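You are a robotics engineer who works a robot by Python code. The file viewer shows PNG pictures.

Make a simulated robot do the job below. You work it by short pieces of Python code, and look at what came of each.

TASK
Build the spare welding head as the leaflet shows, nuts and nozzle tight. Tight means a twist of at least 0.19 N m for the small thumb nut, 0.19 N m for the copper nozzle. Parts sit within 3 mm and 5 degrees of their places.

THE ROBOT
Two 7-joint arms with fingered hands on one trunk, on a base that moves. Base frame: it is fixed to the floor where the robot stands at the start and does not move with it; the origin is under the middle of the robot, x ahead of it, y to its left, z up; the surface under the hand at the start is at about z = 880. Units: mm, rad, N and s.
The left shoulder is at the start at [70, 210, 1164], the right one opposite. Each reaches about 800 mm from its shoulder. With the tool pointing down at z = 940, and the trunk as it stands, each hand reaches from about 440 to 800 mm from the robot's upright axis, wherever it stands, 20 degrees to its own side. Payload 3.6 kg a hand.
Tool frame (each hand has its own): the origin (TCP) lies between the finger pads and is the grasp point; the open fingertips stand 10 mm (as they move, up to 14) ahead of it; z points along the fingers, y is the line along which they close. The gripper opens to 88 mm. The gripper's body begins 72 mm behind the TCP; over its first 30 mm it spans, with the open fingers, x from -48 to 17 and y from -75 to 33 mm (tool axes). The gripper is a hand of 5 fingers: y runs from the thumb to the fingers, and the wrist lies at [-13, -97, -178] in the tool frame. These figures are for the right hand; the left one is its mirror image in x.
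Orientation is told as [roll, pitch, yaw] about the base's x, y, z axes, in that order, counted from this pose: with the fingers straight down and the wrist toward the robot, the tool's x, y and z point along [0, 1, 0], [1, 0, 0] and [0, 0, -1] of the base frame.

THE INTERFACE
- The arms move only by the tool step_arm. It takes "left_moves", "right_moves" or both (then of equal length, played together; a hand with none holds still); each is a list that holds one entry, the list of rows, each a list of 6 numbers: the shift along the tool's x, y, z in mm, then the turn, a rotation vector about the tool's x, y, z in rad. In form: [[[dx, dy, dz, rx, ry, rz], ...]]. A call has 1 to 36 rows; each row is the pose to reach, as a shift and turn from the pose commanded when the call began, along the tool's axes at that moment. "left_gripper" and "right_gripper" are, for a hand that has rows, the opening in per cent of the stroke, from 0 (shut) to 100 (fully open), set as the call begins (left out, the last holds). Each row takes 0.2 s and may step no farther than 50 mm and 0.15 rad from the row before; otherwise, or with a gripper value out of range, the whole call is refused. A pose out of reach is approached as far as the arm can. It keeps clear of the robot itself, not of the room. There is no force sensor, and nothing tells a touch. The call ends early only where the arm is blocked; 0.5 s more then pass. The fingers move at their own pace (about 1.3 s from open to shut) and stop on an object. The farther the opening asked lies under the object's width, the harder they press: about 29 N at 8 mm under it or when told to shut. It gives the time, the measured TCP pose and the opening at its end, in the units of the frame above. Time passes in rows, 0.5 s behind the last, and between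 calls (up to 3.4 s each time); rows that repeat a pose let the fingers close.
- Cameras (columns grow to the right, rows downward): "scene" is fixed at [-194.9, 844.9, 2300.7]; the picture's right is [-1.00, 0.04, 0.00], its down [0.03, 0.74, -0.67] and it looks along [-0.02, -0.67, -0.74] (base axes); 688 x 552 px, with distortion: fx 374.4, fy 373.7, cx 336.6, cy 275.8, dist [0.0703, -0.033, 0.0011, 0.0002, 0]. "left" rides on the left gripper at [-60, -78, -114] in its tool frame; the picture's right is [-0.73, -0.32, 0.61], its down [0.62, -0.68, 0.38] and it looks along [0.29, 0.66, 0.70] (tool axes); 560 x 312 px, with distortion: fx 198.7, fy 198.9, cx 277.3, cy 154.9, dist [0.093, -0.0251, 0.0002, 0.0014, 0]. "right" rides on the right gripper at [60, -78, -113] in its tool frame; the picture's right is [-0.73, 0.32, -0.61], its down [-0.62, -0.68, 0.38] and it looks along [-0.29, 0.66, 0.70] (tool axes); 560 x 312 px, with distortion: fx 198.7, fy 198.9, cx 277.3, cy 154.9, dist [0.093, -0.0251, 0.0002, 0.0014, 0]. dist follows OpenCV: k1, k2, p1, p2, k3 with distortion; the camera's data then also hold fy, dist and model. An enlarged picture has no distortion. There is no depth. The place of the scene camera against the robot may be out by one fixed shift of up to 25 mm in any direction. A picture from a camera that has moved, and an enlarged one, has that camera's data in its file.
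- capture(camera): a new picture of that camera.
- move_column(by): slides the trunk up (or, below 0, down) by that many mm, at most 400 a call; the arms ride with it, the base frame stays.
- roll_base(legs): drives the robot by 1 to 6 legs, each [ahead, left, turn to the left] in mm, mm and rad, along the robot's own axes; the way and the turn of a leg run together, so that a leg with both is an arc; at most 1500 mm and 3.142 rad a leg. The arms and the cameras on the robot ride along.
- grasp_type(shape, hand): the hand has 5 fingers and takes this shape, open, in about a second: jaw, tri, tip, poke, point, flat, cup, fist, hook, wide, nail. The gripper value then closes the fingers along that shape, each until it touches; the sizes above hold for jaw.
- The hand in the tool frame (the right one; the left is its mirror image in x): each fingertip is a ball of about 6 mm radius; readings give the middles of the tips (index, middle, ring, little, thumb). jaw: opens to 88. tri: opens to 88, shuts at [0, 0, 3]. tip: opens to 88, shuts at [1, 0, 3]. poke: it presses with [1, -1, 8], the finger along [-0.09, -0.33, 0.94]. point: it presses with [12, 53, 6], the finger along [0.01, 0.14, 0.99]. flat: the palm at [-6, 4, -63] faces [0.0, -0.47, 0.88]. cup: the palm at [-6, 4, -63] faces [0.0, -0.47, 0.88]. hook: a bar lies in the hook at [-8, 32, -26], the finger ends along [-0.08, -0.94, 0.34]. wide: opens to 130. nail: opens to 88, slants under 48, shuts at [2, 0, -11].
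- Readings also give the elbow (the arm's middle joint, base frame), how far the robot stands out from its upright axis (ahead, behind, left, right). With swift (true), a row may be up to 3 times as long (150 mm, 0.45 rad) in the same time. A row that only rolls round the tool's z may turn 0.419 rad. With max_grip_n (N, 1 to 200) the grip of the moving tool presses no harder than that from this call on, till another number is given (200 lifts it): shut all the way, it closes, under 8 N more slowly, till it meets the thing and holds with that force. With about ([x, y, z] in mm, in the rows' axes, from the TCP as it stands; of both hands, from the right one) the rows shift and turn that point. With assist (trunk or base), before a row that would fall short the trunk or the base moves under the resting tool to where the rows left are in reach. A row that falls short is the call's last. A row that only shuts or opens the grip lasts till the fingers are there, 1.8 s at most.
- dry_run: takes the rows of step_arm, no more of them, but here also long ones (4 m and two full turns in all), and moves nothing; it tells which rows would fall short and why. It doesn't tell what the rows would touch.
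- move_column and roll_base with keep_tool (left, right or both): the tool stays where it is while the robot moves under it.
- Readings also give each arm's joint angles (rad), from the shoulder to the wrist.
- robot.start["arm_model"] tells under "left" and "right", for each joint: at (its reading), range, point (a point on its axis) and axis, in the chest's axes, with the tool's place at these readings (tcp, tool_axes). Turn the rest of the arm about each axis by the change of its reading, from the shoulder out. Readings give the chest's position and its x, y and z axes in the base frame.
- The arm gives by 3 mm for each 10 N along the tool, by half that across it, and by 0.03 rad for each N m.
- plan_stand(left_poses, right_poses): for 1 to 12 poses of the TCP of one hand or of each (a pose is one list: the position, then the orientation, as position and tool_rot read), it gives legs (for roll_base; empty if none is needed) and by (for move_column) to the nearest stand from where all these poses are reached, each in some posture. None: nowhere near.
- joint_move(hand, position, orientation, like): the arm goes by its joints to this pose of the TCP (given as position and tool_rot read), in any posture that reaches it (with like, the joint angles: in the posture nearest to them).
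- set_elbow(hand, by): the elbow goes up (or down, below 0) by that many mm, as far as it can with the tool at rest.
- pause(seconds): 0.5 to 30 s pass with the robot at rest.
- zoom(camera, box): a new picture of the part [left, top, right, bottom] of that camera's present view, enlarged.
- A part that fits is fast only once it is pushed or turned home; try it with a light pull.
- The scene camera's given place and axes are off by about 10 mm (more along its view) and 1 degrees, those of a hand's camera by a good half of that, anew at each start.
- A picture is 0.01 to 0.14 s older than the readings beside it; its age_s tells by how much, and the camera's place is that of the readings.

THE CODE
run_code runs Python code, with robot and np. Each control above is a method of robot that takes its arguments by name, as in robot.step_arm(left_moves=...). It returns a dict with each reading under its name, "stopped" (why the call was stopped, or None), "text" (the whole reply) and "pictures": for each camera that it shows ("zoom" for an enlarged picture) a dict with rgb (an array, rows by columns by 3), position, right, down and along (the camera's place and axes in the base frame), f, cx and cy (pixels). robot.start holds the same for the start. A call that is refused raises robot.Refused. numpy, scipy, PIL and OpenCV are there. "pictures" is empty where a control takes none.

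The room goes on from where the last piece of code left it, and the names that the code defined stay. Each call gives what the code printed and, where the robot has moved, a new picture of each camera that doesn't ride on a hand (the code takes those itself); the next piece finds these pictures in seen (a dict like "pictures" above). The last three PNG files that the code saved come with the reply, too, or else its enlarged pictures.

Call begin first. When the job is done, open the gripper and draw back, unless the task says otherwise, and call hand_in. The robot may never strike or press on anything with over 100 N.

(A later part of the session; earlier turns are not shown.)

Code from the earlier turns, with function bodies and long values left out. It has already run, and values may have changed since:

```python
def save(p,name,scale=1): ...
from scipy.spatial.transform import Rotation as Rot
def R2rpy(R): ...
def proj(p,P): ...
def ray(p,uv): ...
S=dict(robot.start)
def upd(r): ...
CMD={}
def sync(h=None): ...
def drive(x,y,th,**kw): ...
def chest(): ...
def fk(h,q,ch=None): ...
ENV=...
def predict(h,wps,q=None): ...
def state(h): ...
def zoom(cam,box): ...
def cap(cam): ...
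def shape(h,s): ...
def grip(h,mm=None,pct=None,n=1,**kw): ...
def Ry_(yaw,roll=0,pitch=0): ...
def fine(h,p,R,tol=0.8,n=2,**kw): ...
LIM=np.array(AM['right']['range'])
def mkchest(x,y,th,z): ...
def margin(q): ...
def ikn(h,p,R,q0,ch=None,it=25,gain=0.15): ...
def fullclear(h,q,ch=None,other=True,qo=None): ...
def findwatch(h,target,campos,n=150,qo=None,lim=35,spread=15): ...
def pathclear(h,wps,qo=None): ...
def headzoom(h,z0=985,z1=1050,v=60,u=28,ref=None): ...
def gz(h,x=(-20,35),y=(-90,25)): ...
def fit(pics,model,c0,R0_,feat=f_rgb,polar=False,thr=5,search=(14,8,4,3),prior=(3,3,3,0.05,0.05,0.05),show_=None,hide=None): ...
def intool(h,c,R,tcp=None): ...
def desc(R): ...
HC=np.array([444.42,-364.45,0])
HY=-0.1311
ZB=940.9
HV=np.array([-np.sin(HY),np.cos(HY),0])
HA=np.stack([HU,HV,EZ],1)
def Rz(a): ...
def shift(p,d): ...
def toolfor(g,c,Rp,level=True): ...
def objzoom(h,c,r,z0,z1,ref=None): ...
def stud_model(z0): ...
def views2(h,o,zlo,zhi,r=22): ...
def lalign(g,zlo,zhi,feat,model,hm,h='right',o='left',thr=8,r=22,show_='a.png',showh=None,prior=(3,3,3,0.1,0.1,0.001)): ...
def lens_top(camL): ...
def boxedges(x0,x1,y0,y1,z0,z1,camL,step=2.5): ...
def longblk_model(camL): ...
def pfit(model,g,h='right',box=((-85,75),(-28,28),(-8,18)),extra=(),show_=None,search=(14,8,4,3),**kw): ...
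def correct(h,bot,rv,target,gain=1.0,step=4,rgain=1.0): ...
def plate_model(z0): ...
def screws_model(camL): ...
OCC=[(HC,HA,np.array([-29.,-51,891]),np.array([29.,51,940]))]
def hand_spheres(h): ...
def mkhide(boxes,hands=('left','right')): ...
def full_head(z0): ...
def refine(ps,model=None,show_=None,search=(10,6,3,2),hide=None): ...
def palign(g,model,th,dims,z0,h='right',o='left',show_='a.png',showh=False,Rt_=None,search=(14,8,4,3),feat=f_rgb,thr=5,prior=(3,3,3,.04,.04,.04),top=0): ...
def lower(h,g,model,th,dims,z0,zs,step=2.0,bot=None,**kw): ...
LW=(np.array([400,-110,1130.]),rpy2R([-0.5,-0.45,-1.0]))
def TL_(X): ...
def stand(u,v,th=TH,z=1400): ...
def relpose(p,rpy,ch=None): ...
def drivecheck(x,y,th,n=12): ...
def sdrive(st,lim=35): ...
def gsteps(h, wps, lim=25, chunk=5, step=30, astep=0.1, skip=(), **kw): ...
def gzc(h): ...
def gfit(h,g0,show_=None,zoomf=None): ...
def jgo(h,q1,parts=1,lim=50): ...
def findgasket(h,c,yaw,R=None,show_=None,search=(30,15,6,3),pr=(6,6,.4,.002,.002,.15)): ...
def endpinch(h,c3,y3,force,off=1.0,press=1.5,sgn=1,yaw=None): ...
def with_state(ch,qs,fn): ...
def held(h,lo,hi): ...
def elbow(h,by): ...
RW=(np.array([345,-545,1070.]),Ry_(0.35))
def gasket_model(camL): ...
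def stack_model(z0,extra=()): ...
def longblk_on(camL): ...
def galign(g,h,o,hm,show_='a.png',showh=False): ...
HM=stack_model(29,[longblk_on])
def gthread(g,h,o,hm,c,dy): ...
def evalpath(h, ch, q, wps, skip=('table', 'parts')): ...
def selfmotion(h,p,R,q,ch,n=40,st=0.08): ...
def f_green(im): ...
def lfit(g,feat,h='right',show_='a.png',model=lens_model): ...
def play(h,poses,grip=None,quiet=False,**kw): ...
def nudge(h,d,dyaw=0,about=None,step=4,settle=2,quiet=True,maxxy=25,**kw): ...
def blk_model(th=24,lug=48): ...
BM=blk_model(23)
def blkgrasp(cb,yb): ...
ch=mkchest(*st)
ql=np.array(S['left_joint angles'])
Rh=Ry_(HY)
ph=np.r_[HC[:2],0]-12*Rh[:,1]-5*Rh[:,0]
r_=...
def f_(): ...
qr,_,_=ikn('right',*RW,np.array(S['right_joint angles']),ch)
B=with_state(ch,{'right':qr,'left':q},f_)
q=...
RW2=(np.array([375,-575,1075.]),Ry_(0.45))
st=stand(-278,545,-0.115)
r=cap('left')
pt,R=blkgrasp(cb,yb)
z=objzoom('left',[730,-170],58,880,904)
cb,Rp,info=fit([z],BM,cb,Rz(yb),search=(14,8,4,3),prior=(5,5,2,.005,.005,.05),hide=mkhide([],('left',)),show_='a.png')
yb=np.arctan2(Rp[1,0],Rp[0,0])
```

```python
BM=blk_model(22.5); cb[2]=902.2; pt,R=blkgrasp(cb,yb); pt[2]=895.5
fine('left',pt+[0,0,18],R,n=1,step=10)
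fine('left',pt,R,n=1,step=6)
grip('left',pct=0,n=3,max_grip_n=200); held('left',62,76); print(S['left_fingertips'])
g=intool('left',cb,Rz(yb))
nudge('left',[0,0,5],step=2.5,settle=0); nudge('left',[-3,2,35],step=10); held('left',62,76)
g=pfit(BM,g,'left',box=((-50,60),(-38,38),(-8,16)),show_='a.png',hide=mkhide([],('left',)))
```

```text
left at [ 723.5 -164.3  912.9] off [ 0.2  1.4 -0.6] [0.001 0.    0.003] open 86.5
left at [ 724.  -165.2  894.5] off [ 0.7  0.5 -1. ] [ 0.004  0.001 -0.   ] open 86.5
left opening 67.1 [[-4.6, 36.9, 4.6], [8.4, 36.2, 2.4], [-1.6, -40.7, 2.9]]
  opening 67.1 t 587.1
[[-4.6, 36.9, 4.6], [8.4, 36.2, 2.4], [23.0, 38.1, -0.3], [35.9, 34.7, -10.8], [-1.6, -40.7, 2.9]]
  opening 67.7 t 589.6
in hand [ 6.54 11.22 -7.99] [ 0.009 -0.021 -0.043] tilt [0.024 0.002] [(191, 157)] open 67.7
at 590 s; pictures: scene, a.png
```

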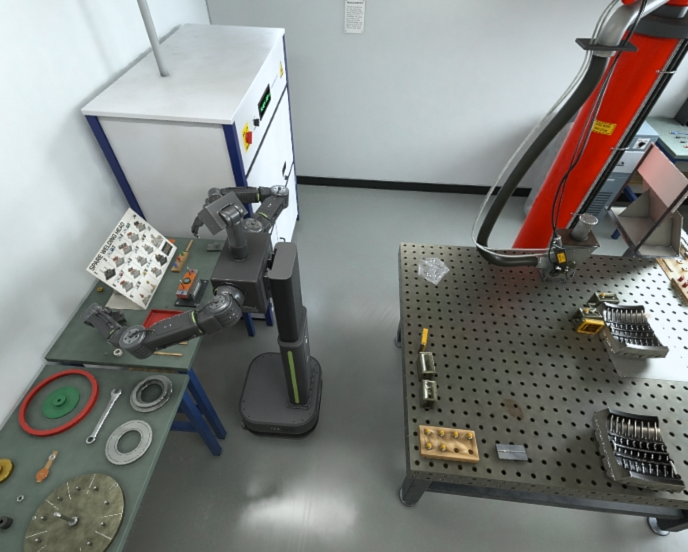

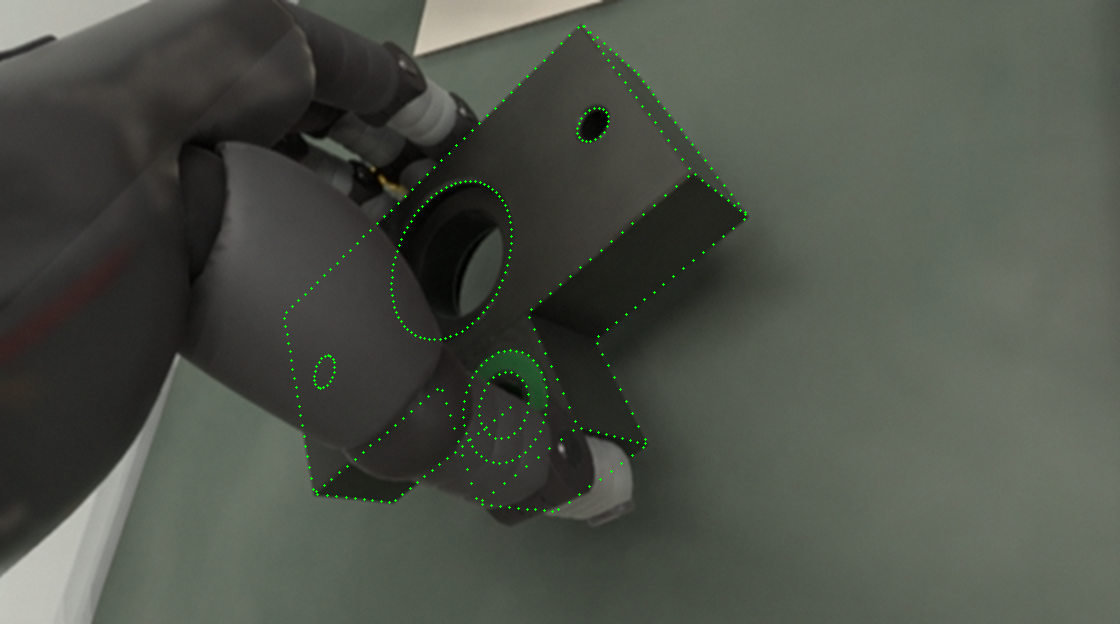

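```python
pt,Rt=toolfor(g,np.r_[HC[:2],1062],HA,level=False); print(pt,R2rpy(Rt))
w=[(np.array([690,-160,1010.]),Ry_(-1.0)),(np.array([540,-240,1062.]),Ry_(-0.6)),(pt,Rt)]
print(pathclear('left',w))
ok=gsteps('left',w,chunk=5,step=32,astep=0.1,lim=20); held('left',62,76)
g=pfit(BM,g,'left',box=((-50,60),(-38,38),(-8,16)),hide=mkhide([],('left',)))
bot,rv,g2=palign(g,BM,22.5,(48,52),29,h='left',o='right',showh=True)
```

```text
[ 432.316 -368.777 1053.799] [ 0.023 -0.006 -0.174]
({'table': 66, 'cab': 352, 'wall': 190, 'leaf': 50, 'head': 98, 'tray': 71, 'parts': 194, 'studL': 25, 'studR': 33, 'blk1': 72, 'gusL': 101, 'gusR': 262, 'arm': 107, 'torso': 83, 'headcam': 160}, np.float64(0.1))
left t 595.0 pos [ 433.4 -367.9 1053.8] rpy [ 0.023 -0.007 -0.177] open 66.2 err [1.1 0.9 0. ] [ 0.    -0.001 -0.003]
   [1.93, -0.166, -1.85, 1.836, 1.216, -1.417, 2.007] {'studL': (45, 'fing'), 'studR': (52, 'fing')}
  opening 66.2 t 595.0
in hand [ 6.67  8.59 -7.74] [ 0.013 -0.033 -0.008] tilt [0.018 0.03 ] [(193, 145)] open 66.2
  cam shift [ 0.12 -1.32 -2.07] [(162, 127)]
  cam shift [ 0.75 -0.55 -1.03] [(250, 237), (251, 229)]
bottom [  -2.25   -0.62 1037.63] need rot [ 0.033 -0.029 -0.01 ] [(204, 140), (81, 54)] holes [array([  -2.59,   -0.93, 1036.12]), array([  -1.72,   -0.88, 1039.13])] open 66.2
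at 595 s; pictures: scene, b.png, c.png, a.png
```

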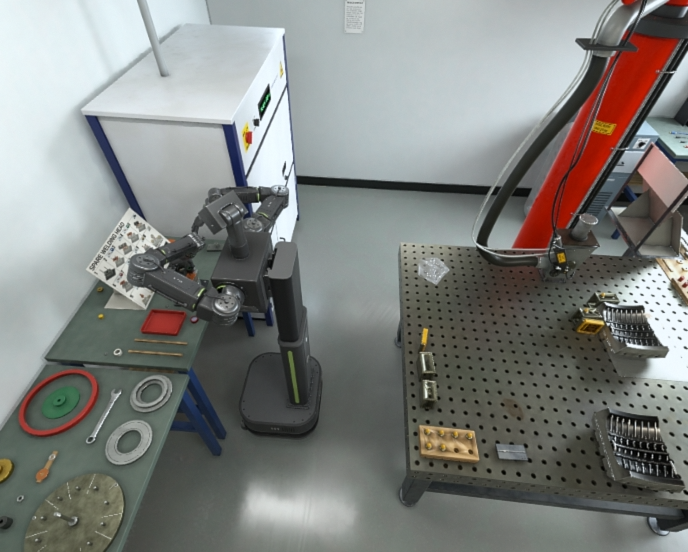

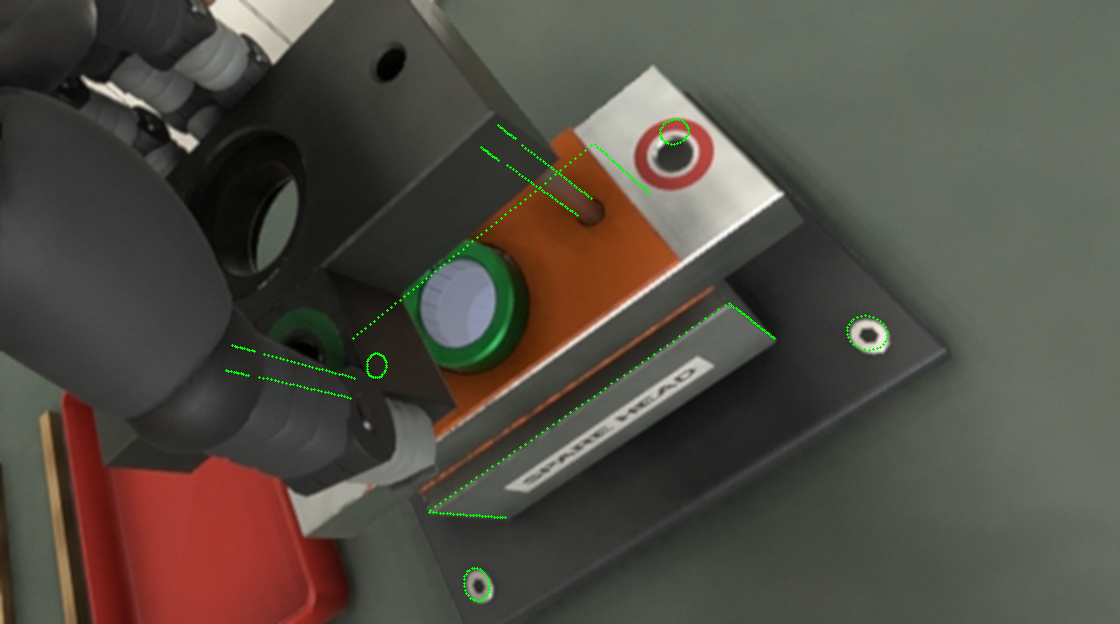

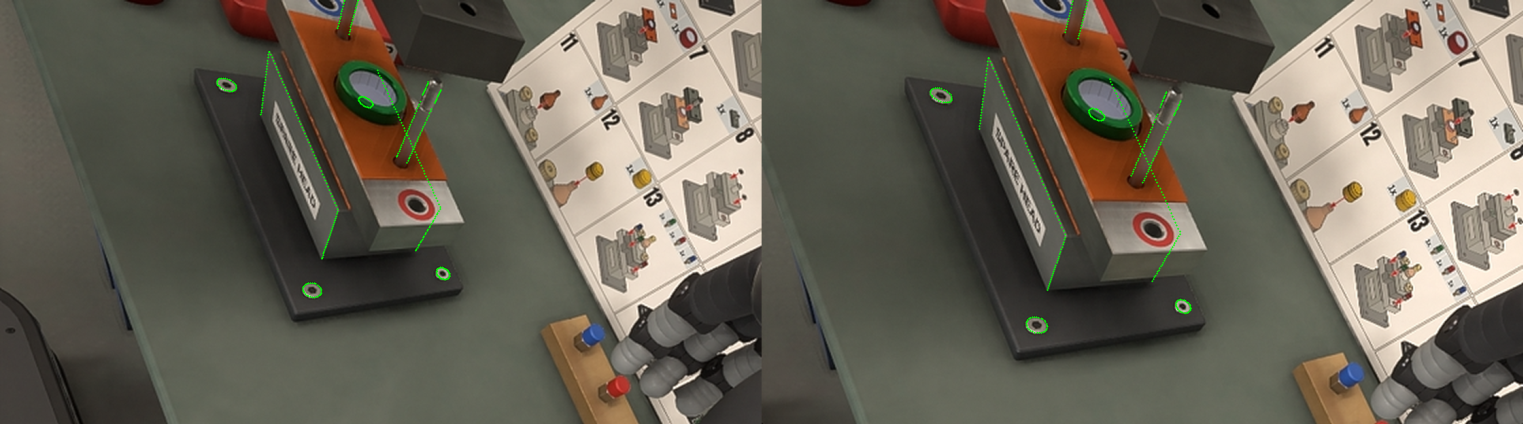

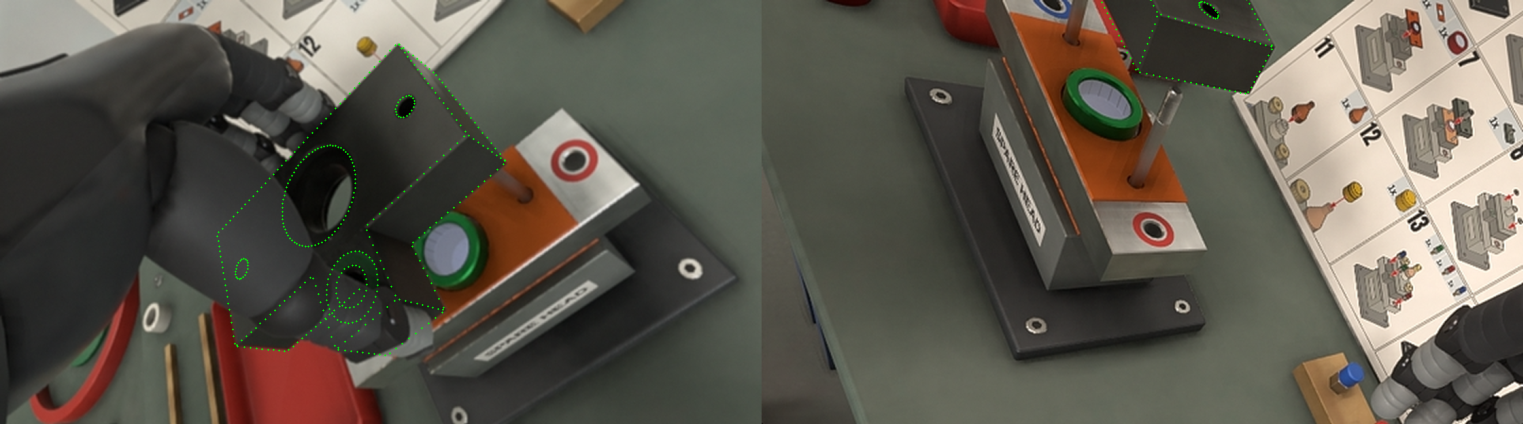

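```python
ql=np.array(S['left_joint angles']); sm=selfmotion('left',*CMD['left'],np.clip(ql,LIM[:,0]+.03,LIM[:,1]-.03),chest())
for q in sm[::2]: print(q.round(2),fk('left',q)[2][3].round(),round(margin(q),2))
print(S['left_elbow'])
rr=cap('right')
def aim(h,ref,target,uv=(230,150),frac=1.0):
    p,R=CMD[h]; cp=ref['position']; d=ray(ref,np.array(uv,float)); d=np.array(d).reshape(-1)[-3:]; d/=np.linalg.norm(d); D=np.array(target,float)-cp; D/=np.linalg.norm(D)
    Q=Rot.from_rotvec(Rot.align_vectors([D],[d])[0].as_rotvec()*frac).as_matrix(); return cp+Q@(p-cp),Q@R
print(proj(rr,np.array([[444,-364,1040.],[444,-364,900]])))
w=aim('right',rr,[444,-364,1030],(215,110)); print(w[0],R2rpy(w[1]),pathclear('right',[w]))
```

```text
[ 1.93 -0.17 -1.85  1.84  1.22 -1.38  2.01] [ 425.  -83. 1340.] 0.03
[ 2.02 -0.21 -1.92  1.82  1.29 -1.31  2.03] [ 412.  -93. 1363.] 0.1
[ 2.11 -0.24 -1.98  1.82  1.35 -1.22  2.06] [ 397. -100. 1383.] 0.16
[ 2.2  -0.28 -2.03  1.82  1.42 -1.12  2.08] [ 381. -109. 1401.] 0.12
[ 2.28 -0.32 -2.08  1.82  1.48 -1.03  2.09] [ 362. -119. 1417.] 0.08
[ 2.37 -0.37 -2.13  1.82  1.55 -0.93  2.1 ] [ 342. -129. 1430.] 0.03
[425.4, -82.6, 1339.4]
[[194.162 -10.435]
 [167.785  77.557]]
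[ 386.62  -526.339 1088.682] [ 0.227 -0.275  0.606] ({'table': 180, 'cab': 66, 'wall': 462, 'leaf': 229, 'head': 167, 'tray': 293, 'parts': 135, 'studL': 179, 'studR': 106, 'blk1': 131, 'gusL': 264, 'gusR': 199, 'arm': 90, 'torso': 213, 'headcam': 217}, np.float64(0.0))
at 595 s; pictures: none, as the robot has not moved
```

```python
elbow('left',40); gsteps('right',[w]); RW3=w
bot,rv,g2=palign(g,BM,22.5,(48,52),29,h='left',o='right',show_=None)
correct('left',bot,rv,np.r_[HC[:2],1033]); state('left')
bot,rv,g2=palign(g2,BM,22.5,(48,52),29,h='left',o='right')
```

```text
elbow [403.7, -92.4, 1374.4] [2.084, -0.216, -1.95, 1.836, 1.325, -1.258, 2.058] None
right t 598.3 pos [ 387.1 -526.9 1089.7] rpy [ 0.225 -0.274  0.599] open 61.3 err [ 0.5 -0.6  1. ] [-0.003  0.    -0.007]
   [1.946, 1.892, -1.908, 2.211, 2.11, -0.908, -0.531] {'cab': (68, 'fore')}
  cam shift [ 0.15 -1.13 -2.02] [(162, 124)]
  cam shift [ 1.09  0.03 -0.82] [(256, 220), (25, 10)]
bottom [  -1.74   -0.21 1038.98] need rot [ 0.032 -0.024  0.   ] [(206, 98), (318, 198)] holes [array([  -1.71,   -0.46, 1037.52]), array([  -1.69,   -0.41, 1040.45])] open 66.2
left q [2.044, -0.239, -1.941, 1.812, 1.302, -1.319, 2.039] elbow [409.1, -97.9, 1366.2] {'table': (177, 'fing'), 'cab': (349, 'cam'), 'wall': (448, 'fing'), 'leaf': (210, 'fing'), 'head': (115, 'fing'), 'tray': (175, 'fing'), 'parts': (207, 'fing'), 'studL': (41, 'fing'), 'studR': (45, 'fing'), 'blk1': (88, 'fing'), 'gusL': (175, 'fing'), 'gusR': (271, 'fing')}
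  cam shift [-0.03 -0.22 -1.87] [(162, 127)]
  cam shift [ 1.12  0.14 -0.93] [(244, 196), (28, 15)]
bottom [  -0.63   -1.31 1032.01] need rot [0.002 0.003 0.002] [(204, 95), (319, 209)] holes [array([  -0.39,   -1.38, 1031.96]), array([  -0.51,   -1.38, 1032.06])] open 66.2
at 599 s; pictures: scene, a.png
```

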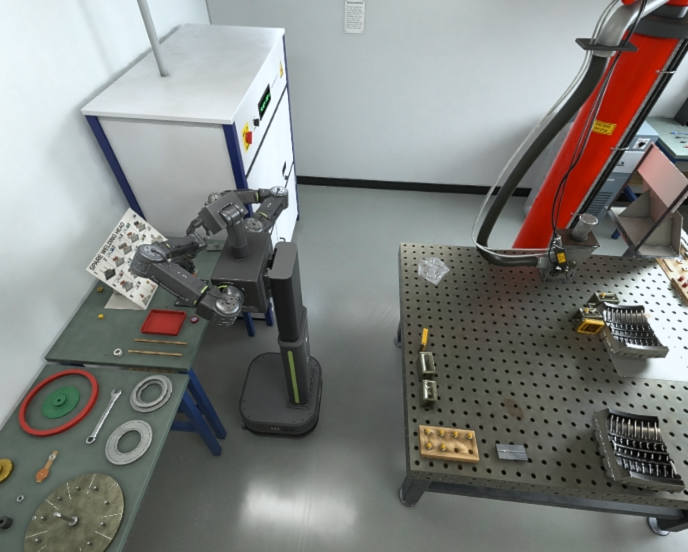

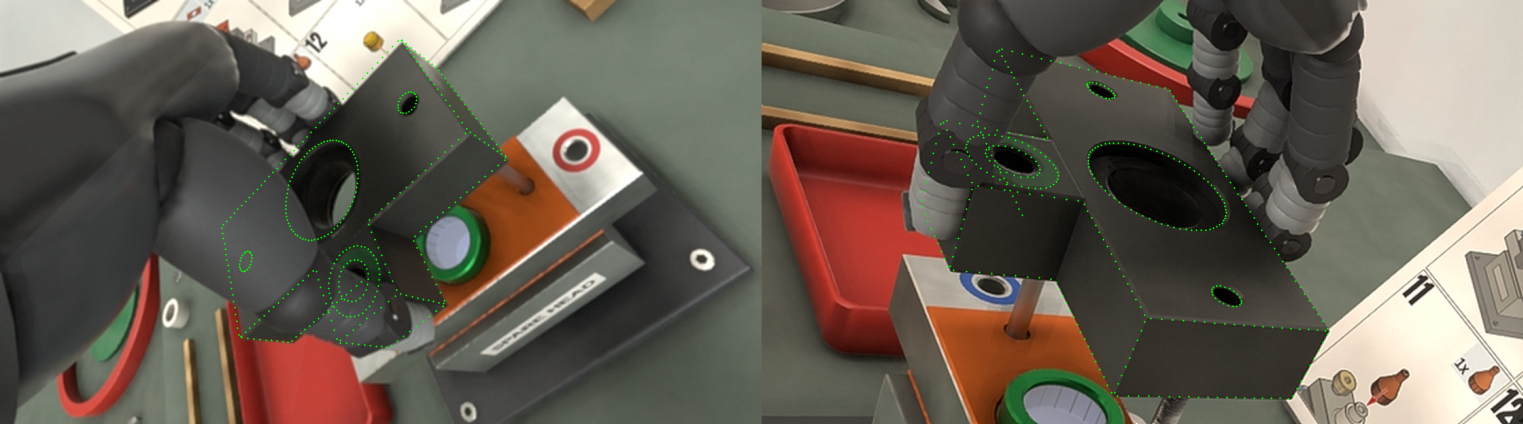

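```python
for i in range(3):
    correct('left',bot,rv,np.r_[HC[:2],1028.5],gain=0.85,step=2,rgain=0.5)
    bot,rv,g2=palign(g2,BM,22.5,(48,52),29,h='left',o='right',show_=None)
    if np.linalg.norm((bot-HC)[:2])+42*abs(rv[2])<0.85: break
bot,rv,g2=lower('left',g2,BM,22.5,(48,52),29,[1021,1012],step=1.3,bot=bot)
```

```text
cam shift [ 0.33 -0.6  -1.68] [(162, 130)]
  cam shift [ 1.17  0.13 -0.63] [(237, 177), (46, 30)]
bottom [   0.36   -0.25 1028.43] need rot [ 0.003  0.003 -0.001] [(203, 91), (315, 211)] holes [array([   0.36,   -0.2 , 1028.33]), array([   0.42,   -0.2 , 1028.53])] open 66.1
left t 601.7 pos [ 435.5 -367.2 1036.8] rpy [ 0.06  -0.022 -0.178] open 66.1 err [1.2 0.7 0.3] [ 0.001  0.    -0.004]
  cam shift [ 0.1   0.64 -1.99] [(161, 132)]
  cam shift [ 1.22  0.03 -0.47] [(231, 176), (69, 47)]
bottom [   0.23   -0.37 1021.58] need rot [ 0.004 -0.001 -0.002] [(207, 96), (321, 221)] holes [array([   0.2 ,   -0.34, 1021.42]), array([   0.35,   -0.34, 1021.74])] open 66.1
left t 603.8 pos [ 433.7 -367.8 1027.5] rpy [ 0.06  -0.022 -0.178] open 66.0 err [-0.6  0.1  0.6] [ 0.001  0.    -0.004]
  cam shift [ 0.67 -0.63 -1.44] [(160, 130)]
  cam shift [ 1.23  0.16 -0.64] [(223, 170), (84, 58)]
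bottom [   0.16   -0.5  1012.18] need rot [ 0.01  -0.004 -0.003] [(206, 91), (305, 213)] holes [array([   0.09,   -0.48, 1011.73]), array([   0.37,   -0.48, 1012.63])] open 66.0
at 604 s; pictures: scene, a.png
```

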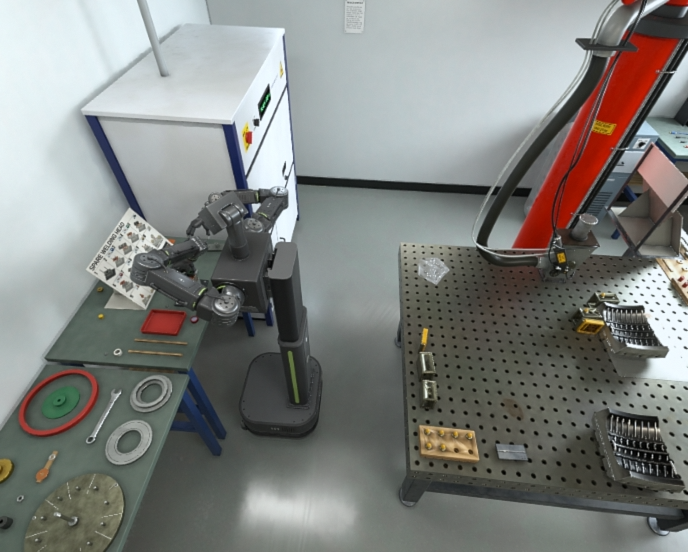

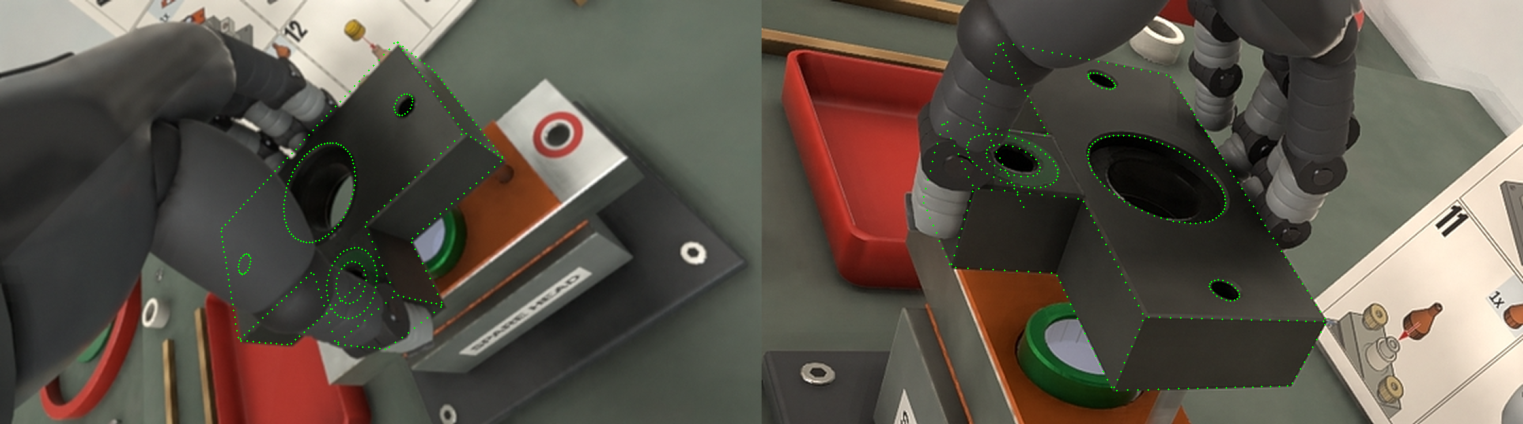

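```python
bot,rv,g2=lower('left',g2,BM,22.5,(48,52),29,[995,979],step=3,bot=bot,show_=None)
if bot[2]<981.5:
    correct('left',bot,rv,np.r_[HC[:2],978.5],gain=0.6,step=2,rgain=0.5); bot[2]=978.5
    bot,rv,g2=lower('left',g2,BM,22.5,(48,52),29,[973,967.3],step=1.5,bot=bot)
```

```text
left t 605.7 pos [ 434.5 -368.4 1009.1] rpy [ 0.06  -0.022 -0.178] open 65.9 err [ 0.2 -0.5 -0.6] [ 0.001  0.    -0.004]
  cam shift [ 0.31 -0.69 -1.78] [(149, 124)]
  cam shift [ 1.18  0.12 -0.72] [(206, 159), (107, 70)]
bottom [ -0.38  -0.28 994.  ] need rot [ 0.009 -0.014 -0.008] [(196, 87), (300, 211)] holes [array([ -0.67,  -0.34, 993.55]), array([ -0.  ,  -0.33, 994.45])] open 65.9
left t 607.4 pos [ 434.4 -368.   994.7] rpy [ 0.06  -0.022 -0.178] open 66.1 err [ 0.1 -0.1 -0. ] [ 0.001  0.    -0.004]
  cam shift [-0.11  0.26  0.57] [(123, 118)]
  cam shift [ 1.22  0.18 -0.45] [(171, 156), (75, 72)]
bottom [ -0.33   0.18 979.29] need rot [ 0.007 -0.018 -0.002] [(197, 135), (288, 202)] holes [array([ -0.42,   0.13, 978.92]), array([ -0.29,   0.14, 979.67])] open 66.1
left t 609.4 pos [ 433.9 -369.1  988.3] rpy [ 0.062 -0.029 -0.179] open 66.1 err [-0.4 -1.  -0. ] [-0.001  0.002 -0.004]
  cam shift [ 1.66 -0.31  0.3 ] [(128, 110)]
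  cam shift [ 1.22  0.06 -0.28] [(178, 168), (84, 81)]
bottom [ -0.12  -0.36 973.26] need rot [ 0.004 -0.013  0.001] [(192, 131), (283, 209)] holes [array([ -0.03,  -0.37, 973.  ]), array([ -0.11,  -0.37, 973.52])] open 66.1
left t 610.7 pos [ 432.3 -369.1  985.8] rpy [ 0.049 -0.039 -0.186] open 64.9 err [-2.  -1.   3.4] [-0.016 -0.006 -0.011]
  cam shift [ 0.13  0.16 -0.62] [(129, 113)]
  cam shift [0.78 0.28 0.12] [(177, 165), (83, 78)]
bottom [ -0.14   0.05 969.87] need rot [-0.001 -0.009 -0.011] [(192, 135), (284, 225)] holes [array([ -0.59,   0.03, 969.87]), array([  0.3 ,   0.04, 969.87])] open 64.9
not following
at 611 s; pictures: scene, a.png
```

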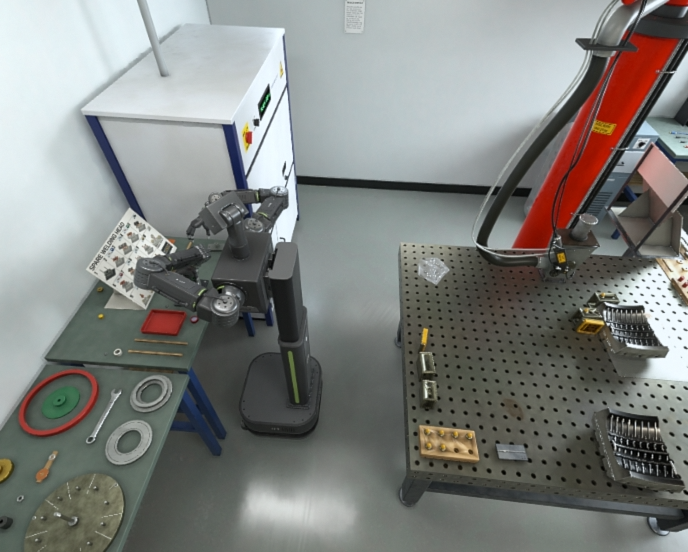

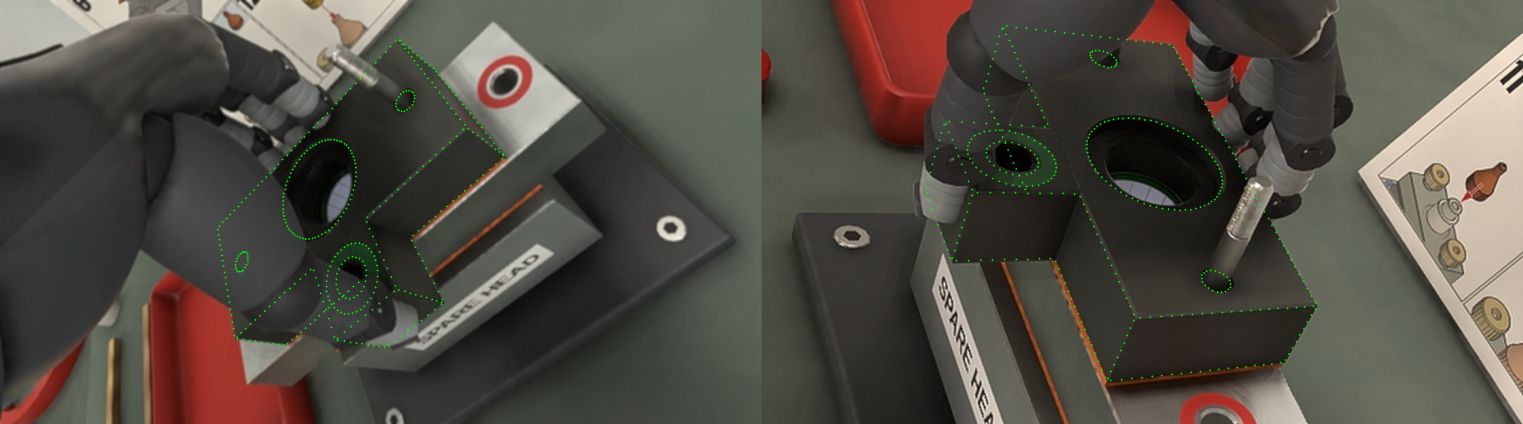

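```python
nudge('left',[0,0,2.5],step=2)
grip('left',84,n=3)
nudge('left',[0,0,75],step=15)
w=[(np.array([450,-260,1110.]),Ry_(-0.6,-0.2,-0.2)),(np.array([440,-120,1130.]),LW[1])]
print(pathclear('left',w)); gsteps('left',w); LW2=w[-1]
rr=cap('right'); rl=cap('left')
a=headzoom('right',935,1000,80,48,rr); b=headzoom('left',935,1000,80,48,rl)
A=headzoom('right',890,1000,75,45,rr); B_=headzoom('left',890,1000,75,45,rl)
hd_=mkhide(OCC); dr=refine([A],HM,hide=hd_); dl=refine([B_],HM,hide=hd_)
for th in(22,23,24):
    c,Rp,info=fit([shift(a,dr),shift(b,dl)],blk_model(th),np.r_[HC[:2],992.4],HA,prior=(3,3,3,.04,.04,.04),hide=mkhide([]),show_='a.png' if th==24 else None); print(th,c-HC,desc(Rp),info)
z=objzoom('right',HC-HV*50,26,962,975,rr); save(z,'b.png',2)
```

```text
left opening 78.3 [[-4.9, 48.4, 2.7], [9.1, 46.5, 3.3], [-0.3, -48.2, 0.9]]
({'table': 172, 'cab': 379, 'wall': 435, 'leaf': 195, 'head': 113, 'tray': 164, 'parts': 216, 'studL': 40, 'studR': 57, 'blk1': 88, 'gusL': 162, 'gusR': 274, 'arm': 109, 'torso': 81, 'headcam': 156}, np.float64(0.1))
left t 626.9 pos [ 441.3 -119.4 1128.8] rpy [-0.495 -0.446 -1.002] open 78.4 err [ 1.3  0.6 -1.2] [ 0.006 -0.002  0.   ]
   [1.21, 1.342, -1.243, 2.349, 2.112, -0.522, -0.19] {}
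  cam shift [ 0.33 -0.54 -2.94] [(516, 355)]
  cam shift [-0.89  1.41 -1.29] [(479, 327)]
22 [ -0.124  -0.375 991.913] yaw -0.1255 tilt [ 0.006 -0.003] [(406, 321), (364, 235)]
23 [ -0.19   -0.559 992.232] yaw -0.1260 tilt [0.006 0.001] [(410, 342), (367, 245)]
24 [ -0.131  -0.514 992.258] yaw -0.1252 tilt [0.006 0.001] [(408, 309), (368, 221)]
at 627 s; pictures: scene, a.png, b.png
```

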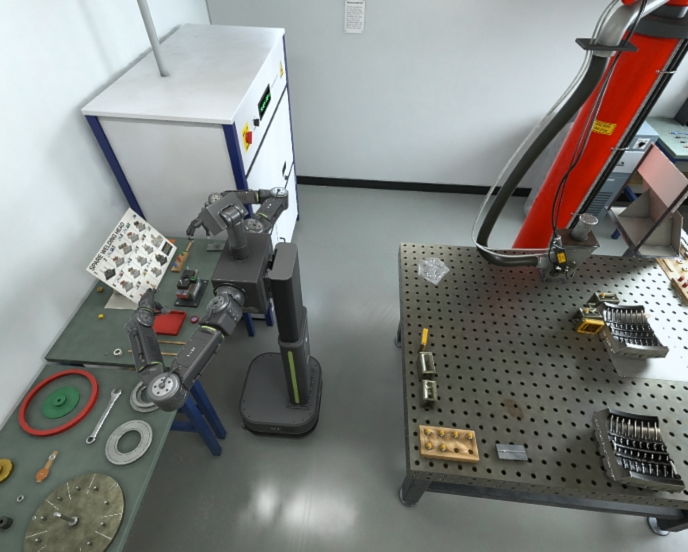

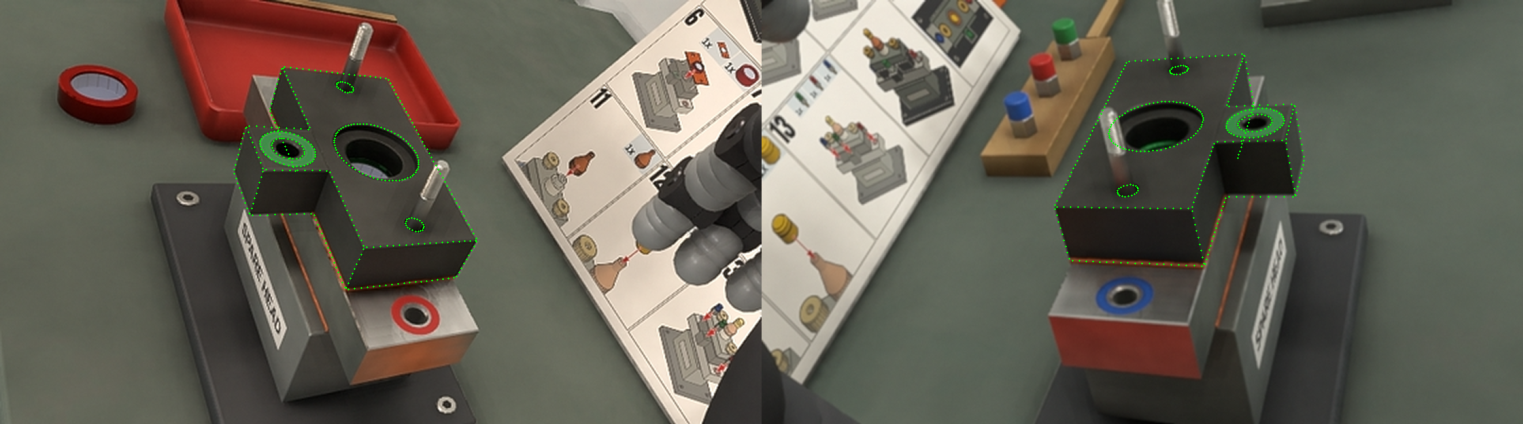

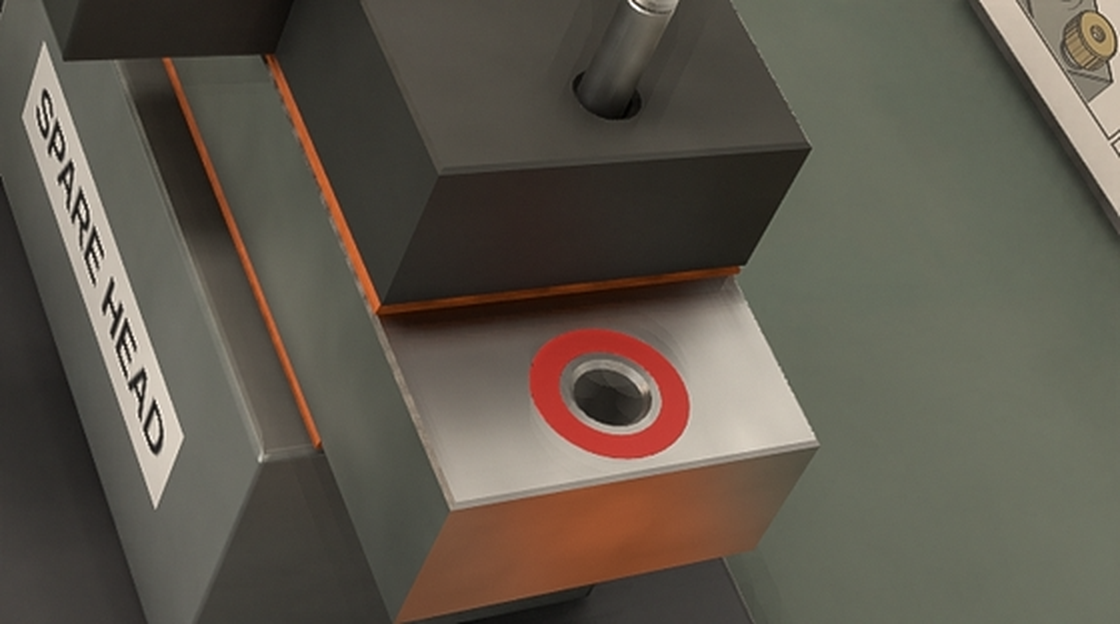

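```python
BBc=HA.T@(c-np.r_[HC[:2],ZB]); BBR=HA.T@Rp; BM=blk_model(23)
def blk_on(camL):
    X,T=BM(BBR.T@(camL-BBc)); return X@BBR.T+BBc,T@BBR.T
def longblk_ends(camL):
    X,T=longblk_on(camL); k=(np.abs(X[:,1])>55)|(X[:,0]*np.sign(camL[0])>20); return X[k],T[k]
HM2=stack_model(54,[longblk_ends,blk_on])
ENV['blk2']=(HC*[1,1,0],HA,[-24,-52,968],[24,52,994]); ENV['lug']=(HC*[1,1,0],HA,[-48,-12,968],[-24,12,993])
OCC.append((HC*[1,1,0],HA,np.array([-23,-51,970.]),np.array([23,51,991.]))); OCC.append((HC*[1,1,0],HA,np.array([-47,-11,970.]),np.array([-23,11,991.])))
shape('right','nail'); grip('right',36,max_grip_n=200)
Rg=Ry_(-0.162)
w=[(np.array([430,-620,1040.]),Ry_(0.0)),(np.array([560,-722,960.]),Rg)]
print(pathclear('right',w+[(np.array([638,-733,900.]),Rg)]),predict('right',w+[(np.array([638,-733,876.]),Rg)]))
gsteps('right',w,lim=22,chunk=4,skip=('parts',))
c3,y3=findgasket('right',[672.7,-738.3],-1.733,show_='a.png')
```

```text
right nail None 83.2 [[-0.4, 50.1, 1.3], [-6.9, -3.0, -37.8], [-21.2, -6.1, -42.1], [-31.5, -6.4, -46.5], [0.0, -49.9, 1.3]]
right opening 36.6 [[1.1, 23.8, -9.2], [-6.6, -3.4, -39.8], [1.3, -25.0, -11.4]]
({'table': 6, 'cab': 27, 'wall': 187, 'leaf': 12, 'head': 167, 'tray': 298, 'parts': -24, 'studL': 188, 'studR': 112, 'blk1': 130, 'gusL': 267, 'gusR': 58, 'blk2': 127, 'lug': 161, 'arm': 311, 'torso': 218, 'headcam': 217}, np.float64(0.1)) {'q': array([ 1.29,  0.84, -1.81,  0.68,  1.99, -0.51, -0.28]), 'miss': np.float64(0.1), 'table': (4, 'fing'), 'cab': (27, 'upper'), 'wall': (195, 'fing'), 'leaf': (9, 'palm'), 'head': (193, 'fing'), 'tray': (325, 'fing'), 'parts': (-4, 'palm'), 'studL': (212, 'fing'), 'studR': (139, 'fing'), 'blk1': (156, 'fing'), 'gusL': (285, 'fing'), 'gusR': (58, 'cam'), 'blk2': (154, 'fing'), 'lug': (186, 'fing')}
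right t 635.4 pos [ 563.1 -722.7  960.5] rpy [ 0.002 -0.004 -0.159] open 36.6 err [ 3.1 -0.7  0.5] [ 0.001 -0.004  0.003]
   [1.562, 1.272, -1.909, 1.391, 1.47, -0.59, 0.255] {'cab': (33, 'upper'), 'leaf': (41, 'fing'), 'parts': (46, 'fing')}
gasket [ 676.05  -741.453  881.358] yaw -1.7306 tilt [-0.001  0.   ] [(267, 259)]
at 635 s; pictures: scene, a.png
```

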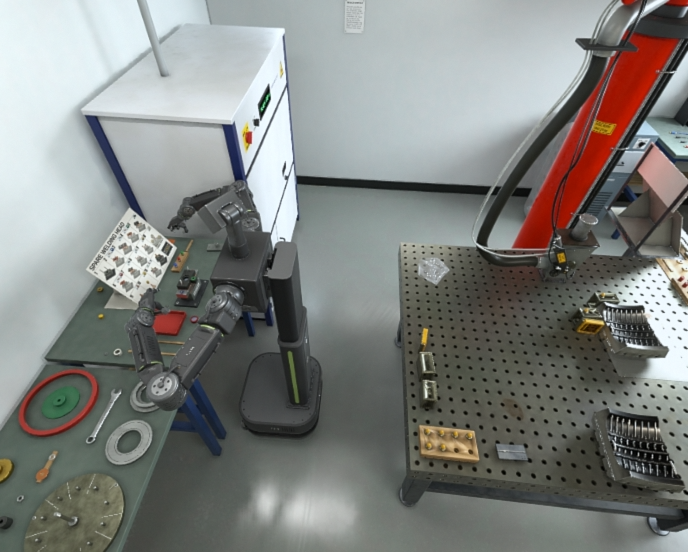

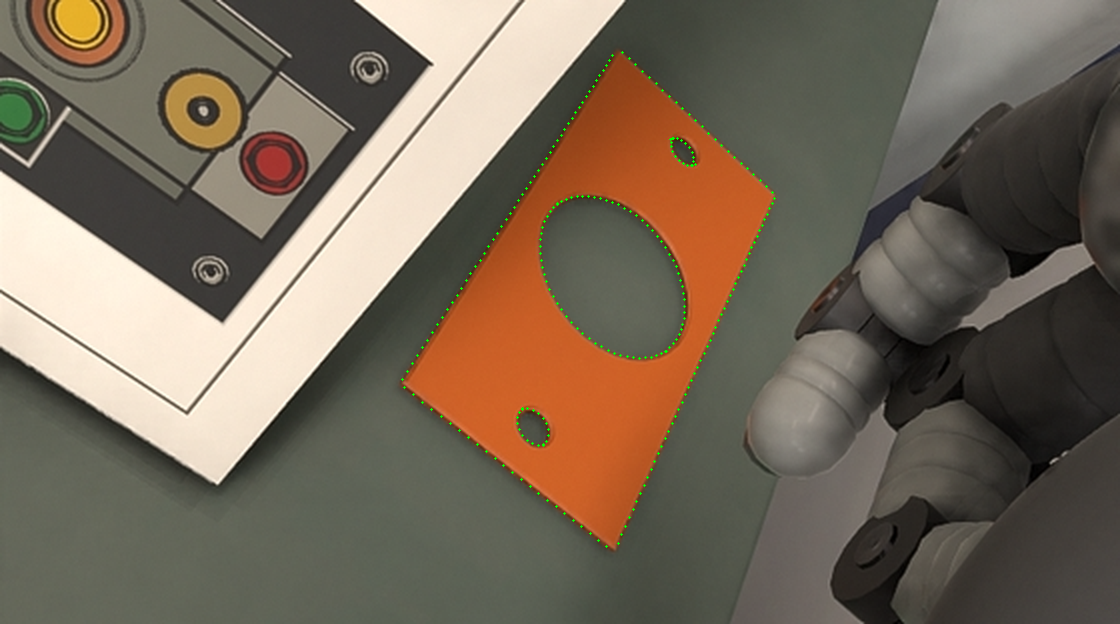

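```python
Rg=Ry_(y3+np.pi/2); pg=c3-35*Rg[:,1]-1.0*Rg[:,0]; pg[2]=876.5
gsteps('right',[(pg+[-25,0,50],Rg),(pg+[0,0,22],Rg)],lim=5,chunk=2,step=20,skip=('parts','table'))
c3,y3=findgasket('right',c3,y3,search=(14,8,4,3),pr=(4,4,.4,.002,.002,.05),show_='a.png')
r=cap('right'); save(r,'b.png',2); state('right')
z=zoom('scene',[130,150,300,290]); save(z,'c.png',1.2)
```

```text
right t 638.5 pos [ 640.3 -734.8  898.8] rpy [ 0.002 -0.004 -0.159] open 36.6 err [-1.   2.1  0.3] [ 0.001 -0.004  0.001]
   [1.292, 0.883, -1.731, 0.747, 1.862, -0.541, -0.202] {'table': (29, 'fing'), 'cab': (43, 'fore'), 'leaf': (11, 'fing'), 'parts': (20, 'palm'), 'gusR': (56, 'cam')}
gasket [ 675.945 -740.113  881.969] yaw -1.7276 tilt [-0.002  0.   ] [(183, 167)]
right q [1.292, 0.883, -1.731, 0.747, 1.862, -0.541, -0.202] elbow [284.1, -629.3, 1182.7] {'table': (29, 'fing'), 'cab': (43, 'fore'), 'wall': (193, 'fing'), 'leaf': (11, 'fing'), 'head': (244, 'cam'), 'tray': (366, 'cam'), 'parts': (20, 'palm'), 'studL': (301, 'upper'), 'studR': (237, 'fore'), 'blk1': (219, 'cam'), 'gusL': (285, 'cam'), 'gusR': (56, 'cam'), 'blk2': (238, 'cam'), 'lug': (264, 'upper')}
at 639 s; pictures: scene, a.png, b.png, c.png
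```

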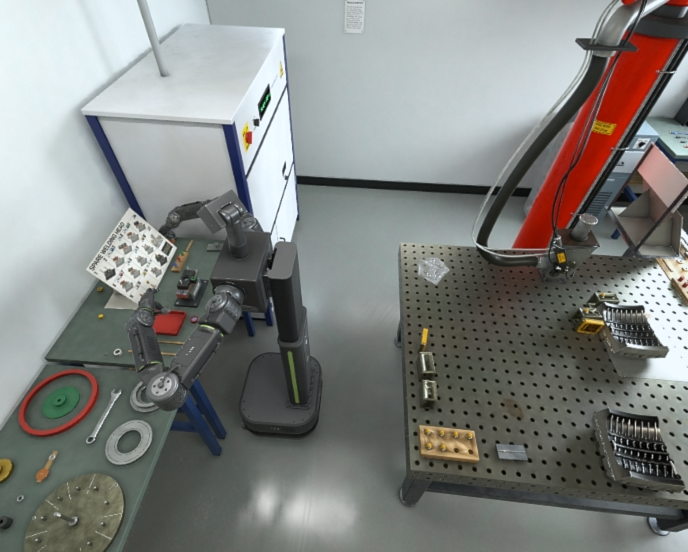

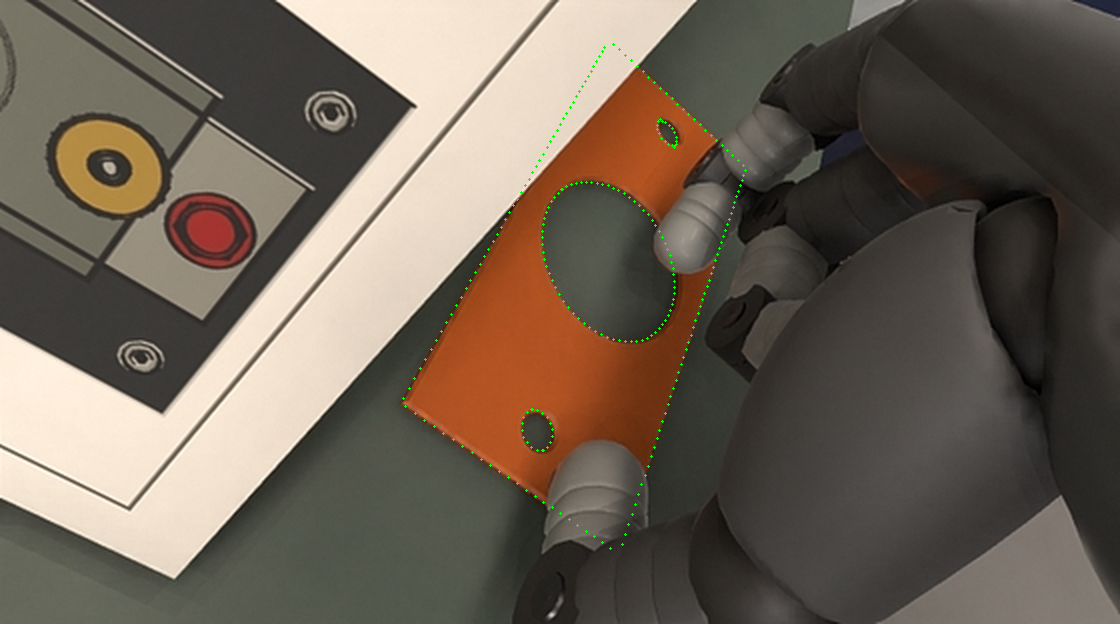

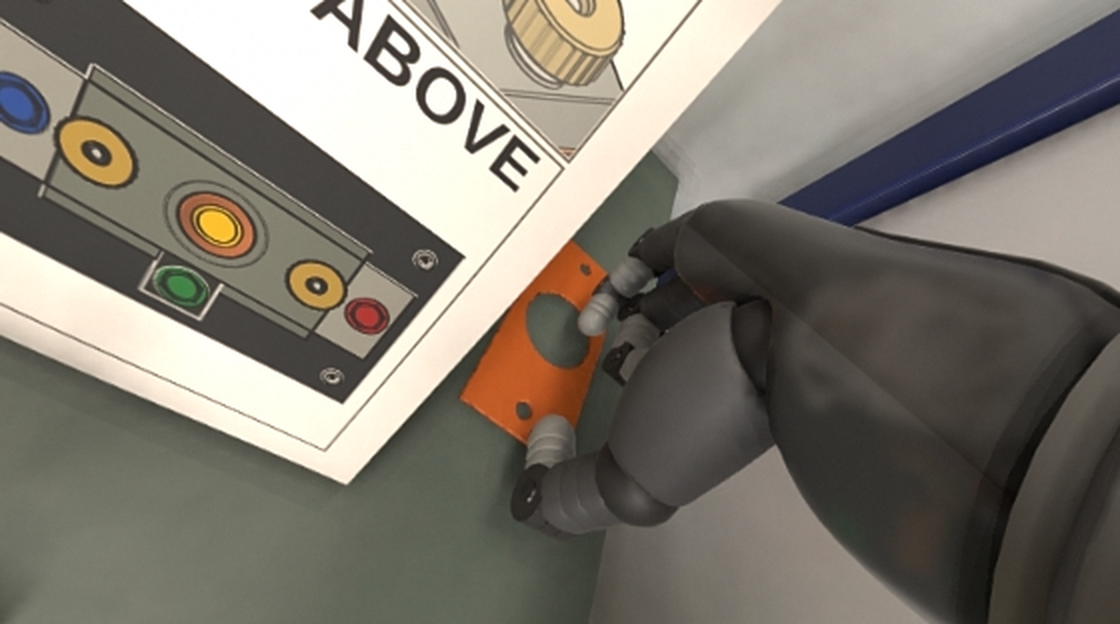

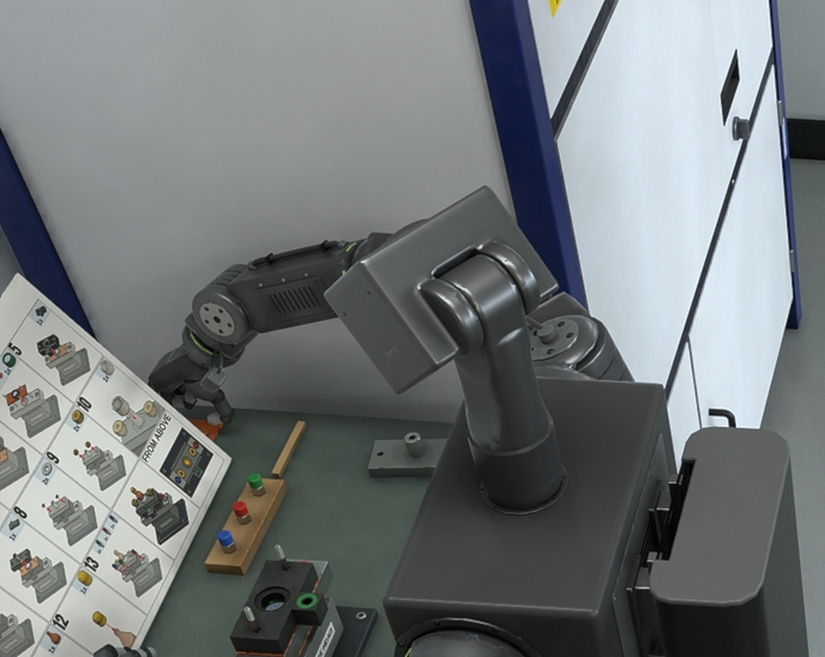

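```python
c3=np.array([675.9,-740.4,881.4]); y3=-1.7285
g,ok=endpinch('right',c3,y3,5,sgn=-1); print(ok)
if ok:
    nudge('right',[0,0,6],step=1,settle=0); nudge('right',[0,0,12],step=4); print(S['right_opening'])
gz3=lambda h:gz(h,(-25,28),(-22,90))
g=gfit('right',g,show_='a.png',zoomf=gz3)
```

```text
right at [ 641.9 -735.2  890.8] off [0.7 0.7 0.3] [-0.001 -0.004 -0.001] open 36.6
descend: bias [ 0.5 -0.6 -0.2] now [ 641.5 -736.4  875.8] cmd [ 641.2 -735.9  875. ]
right opening 28.2 [[1.3, 20.1, -9.6], [-6.6, -3.0, -47.4], [1.6, -21.1, -10.7]]
True
27.1
t 648.0 in hand [ 2.24 35.98 -3.97] tilt [0.02  0.059] dyaw 0.015 [(130, 117)] open 27.1
at 648 s; pictures: scene, a.png
```

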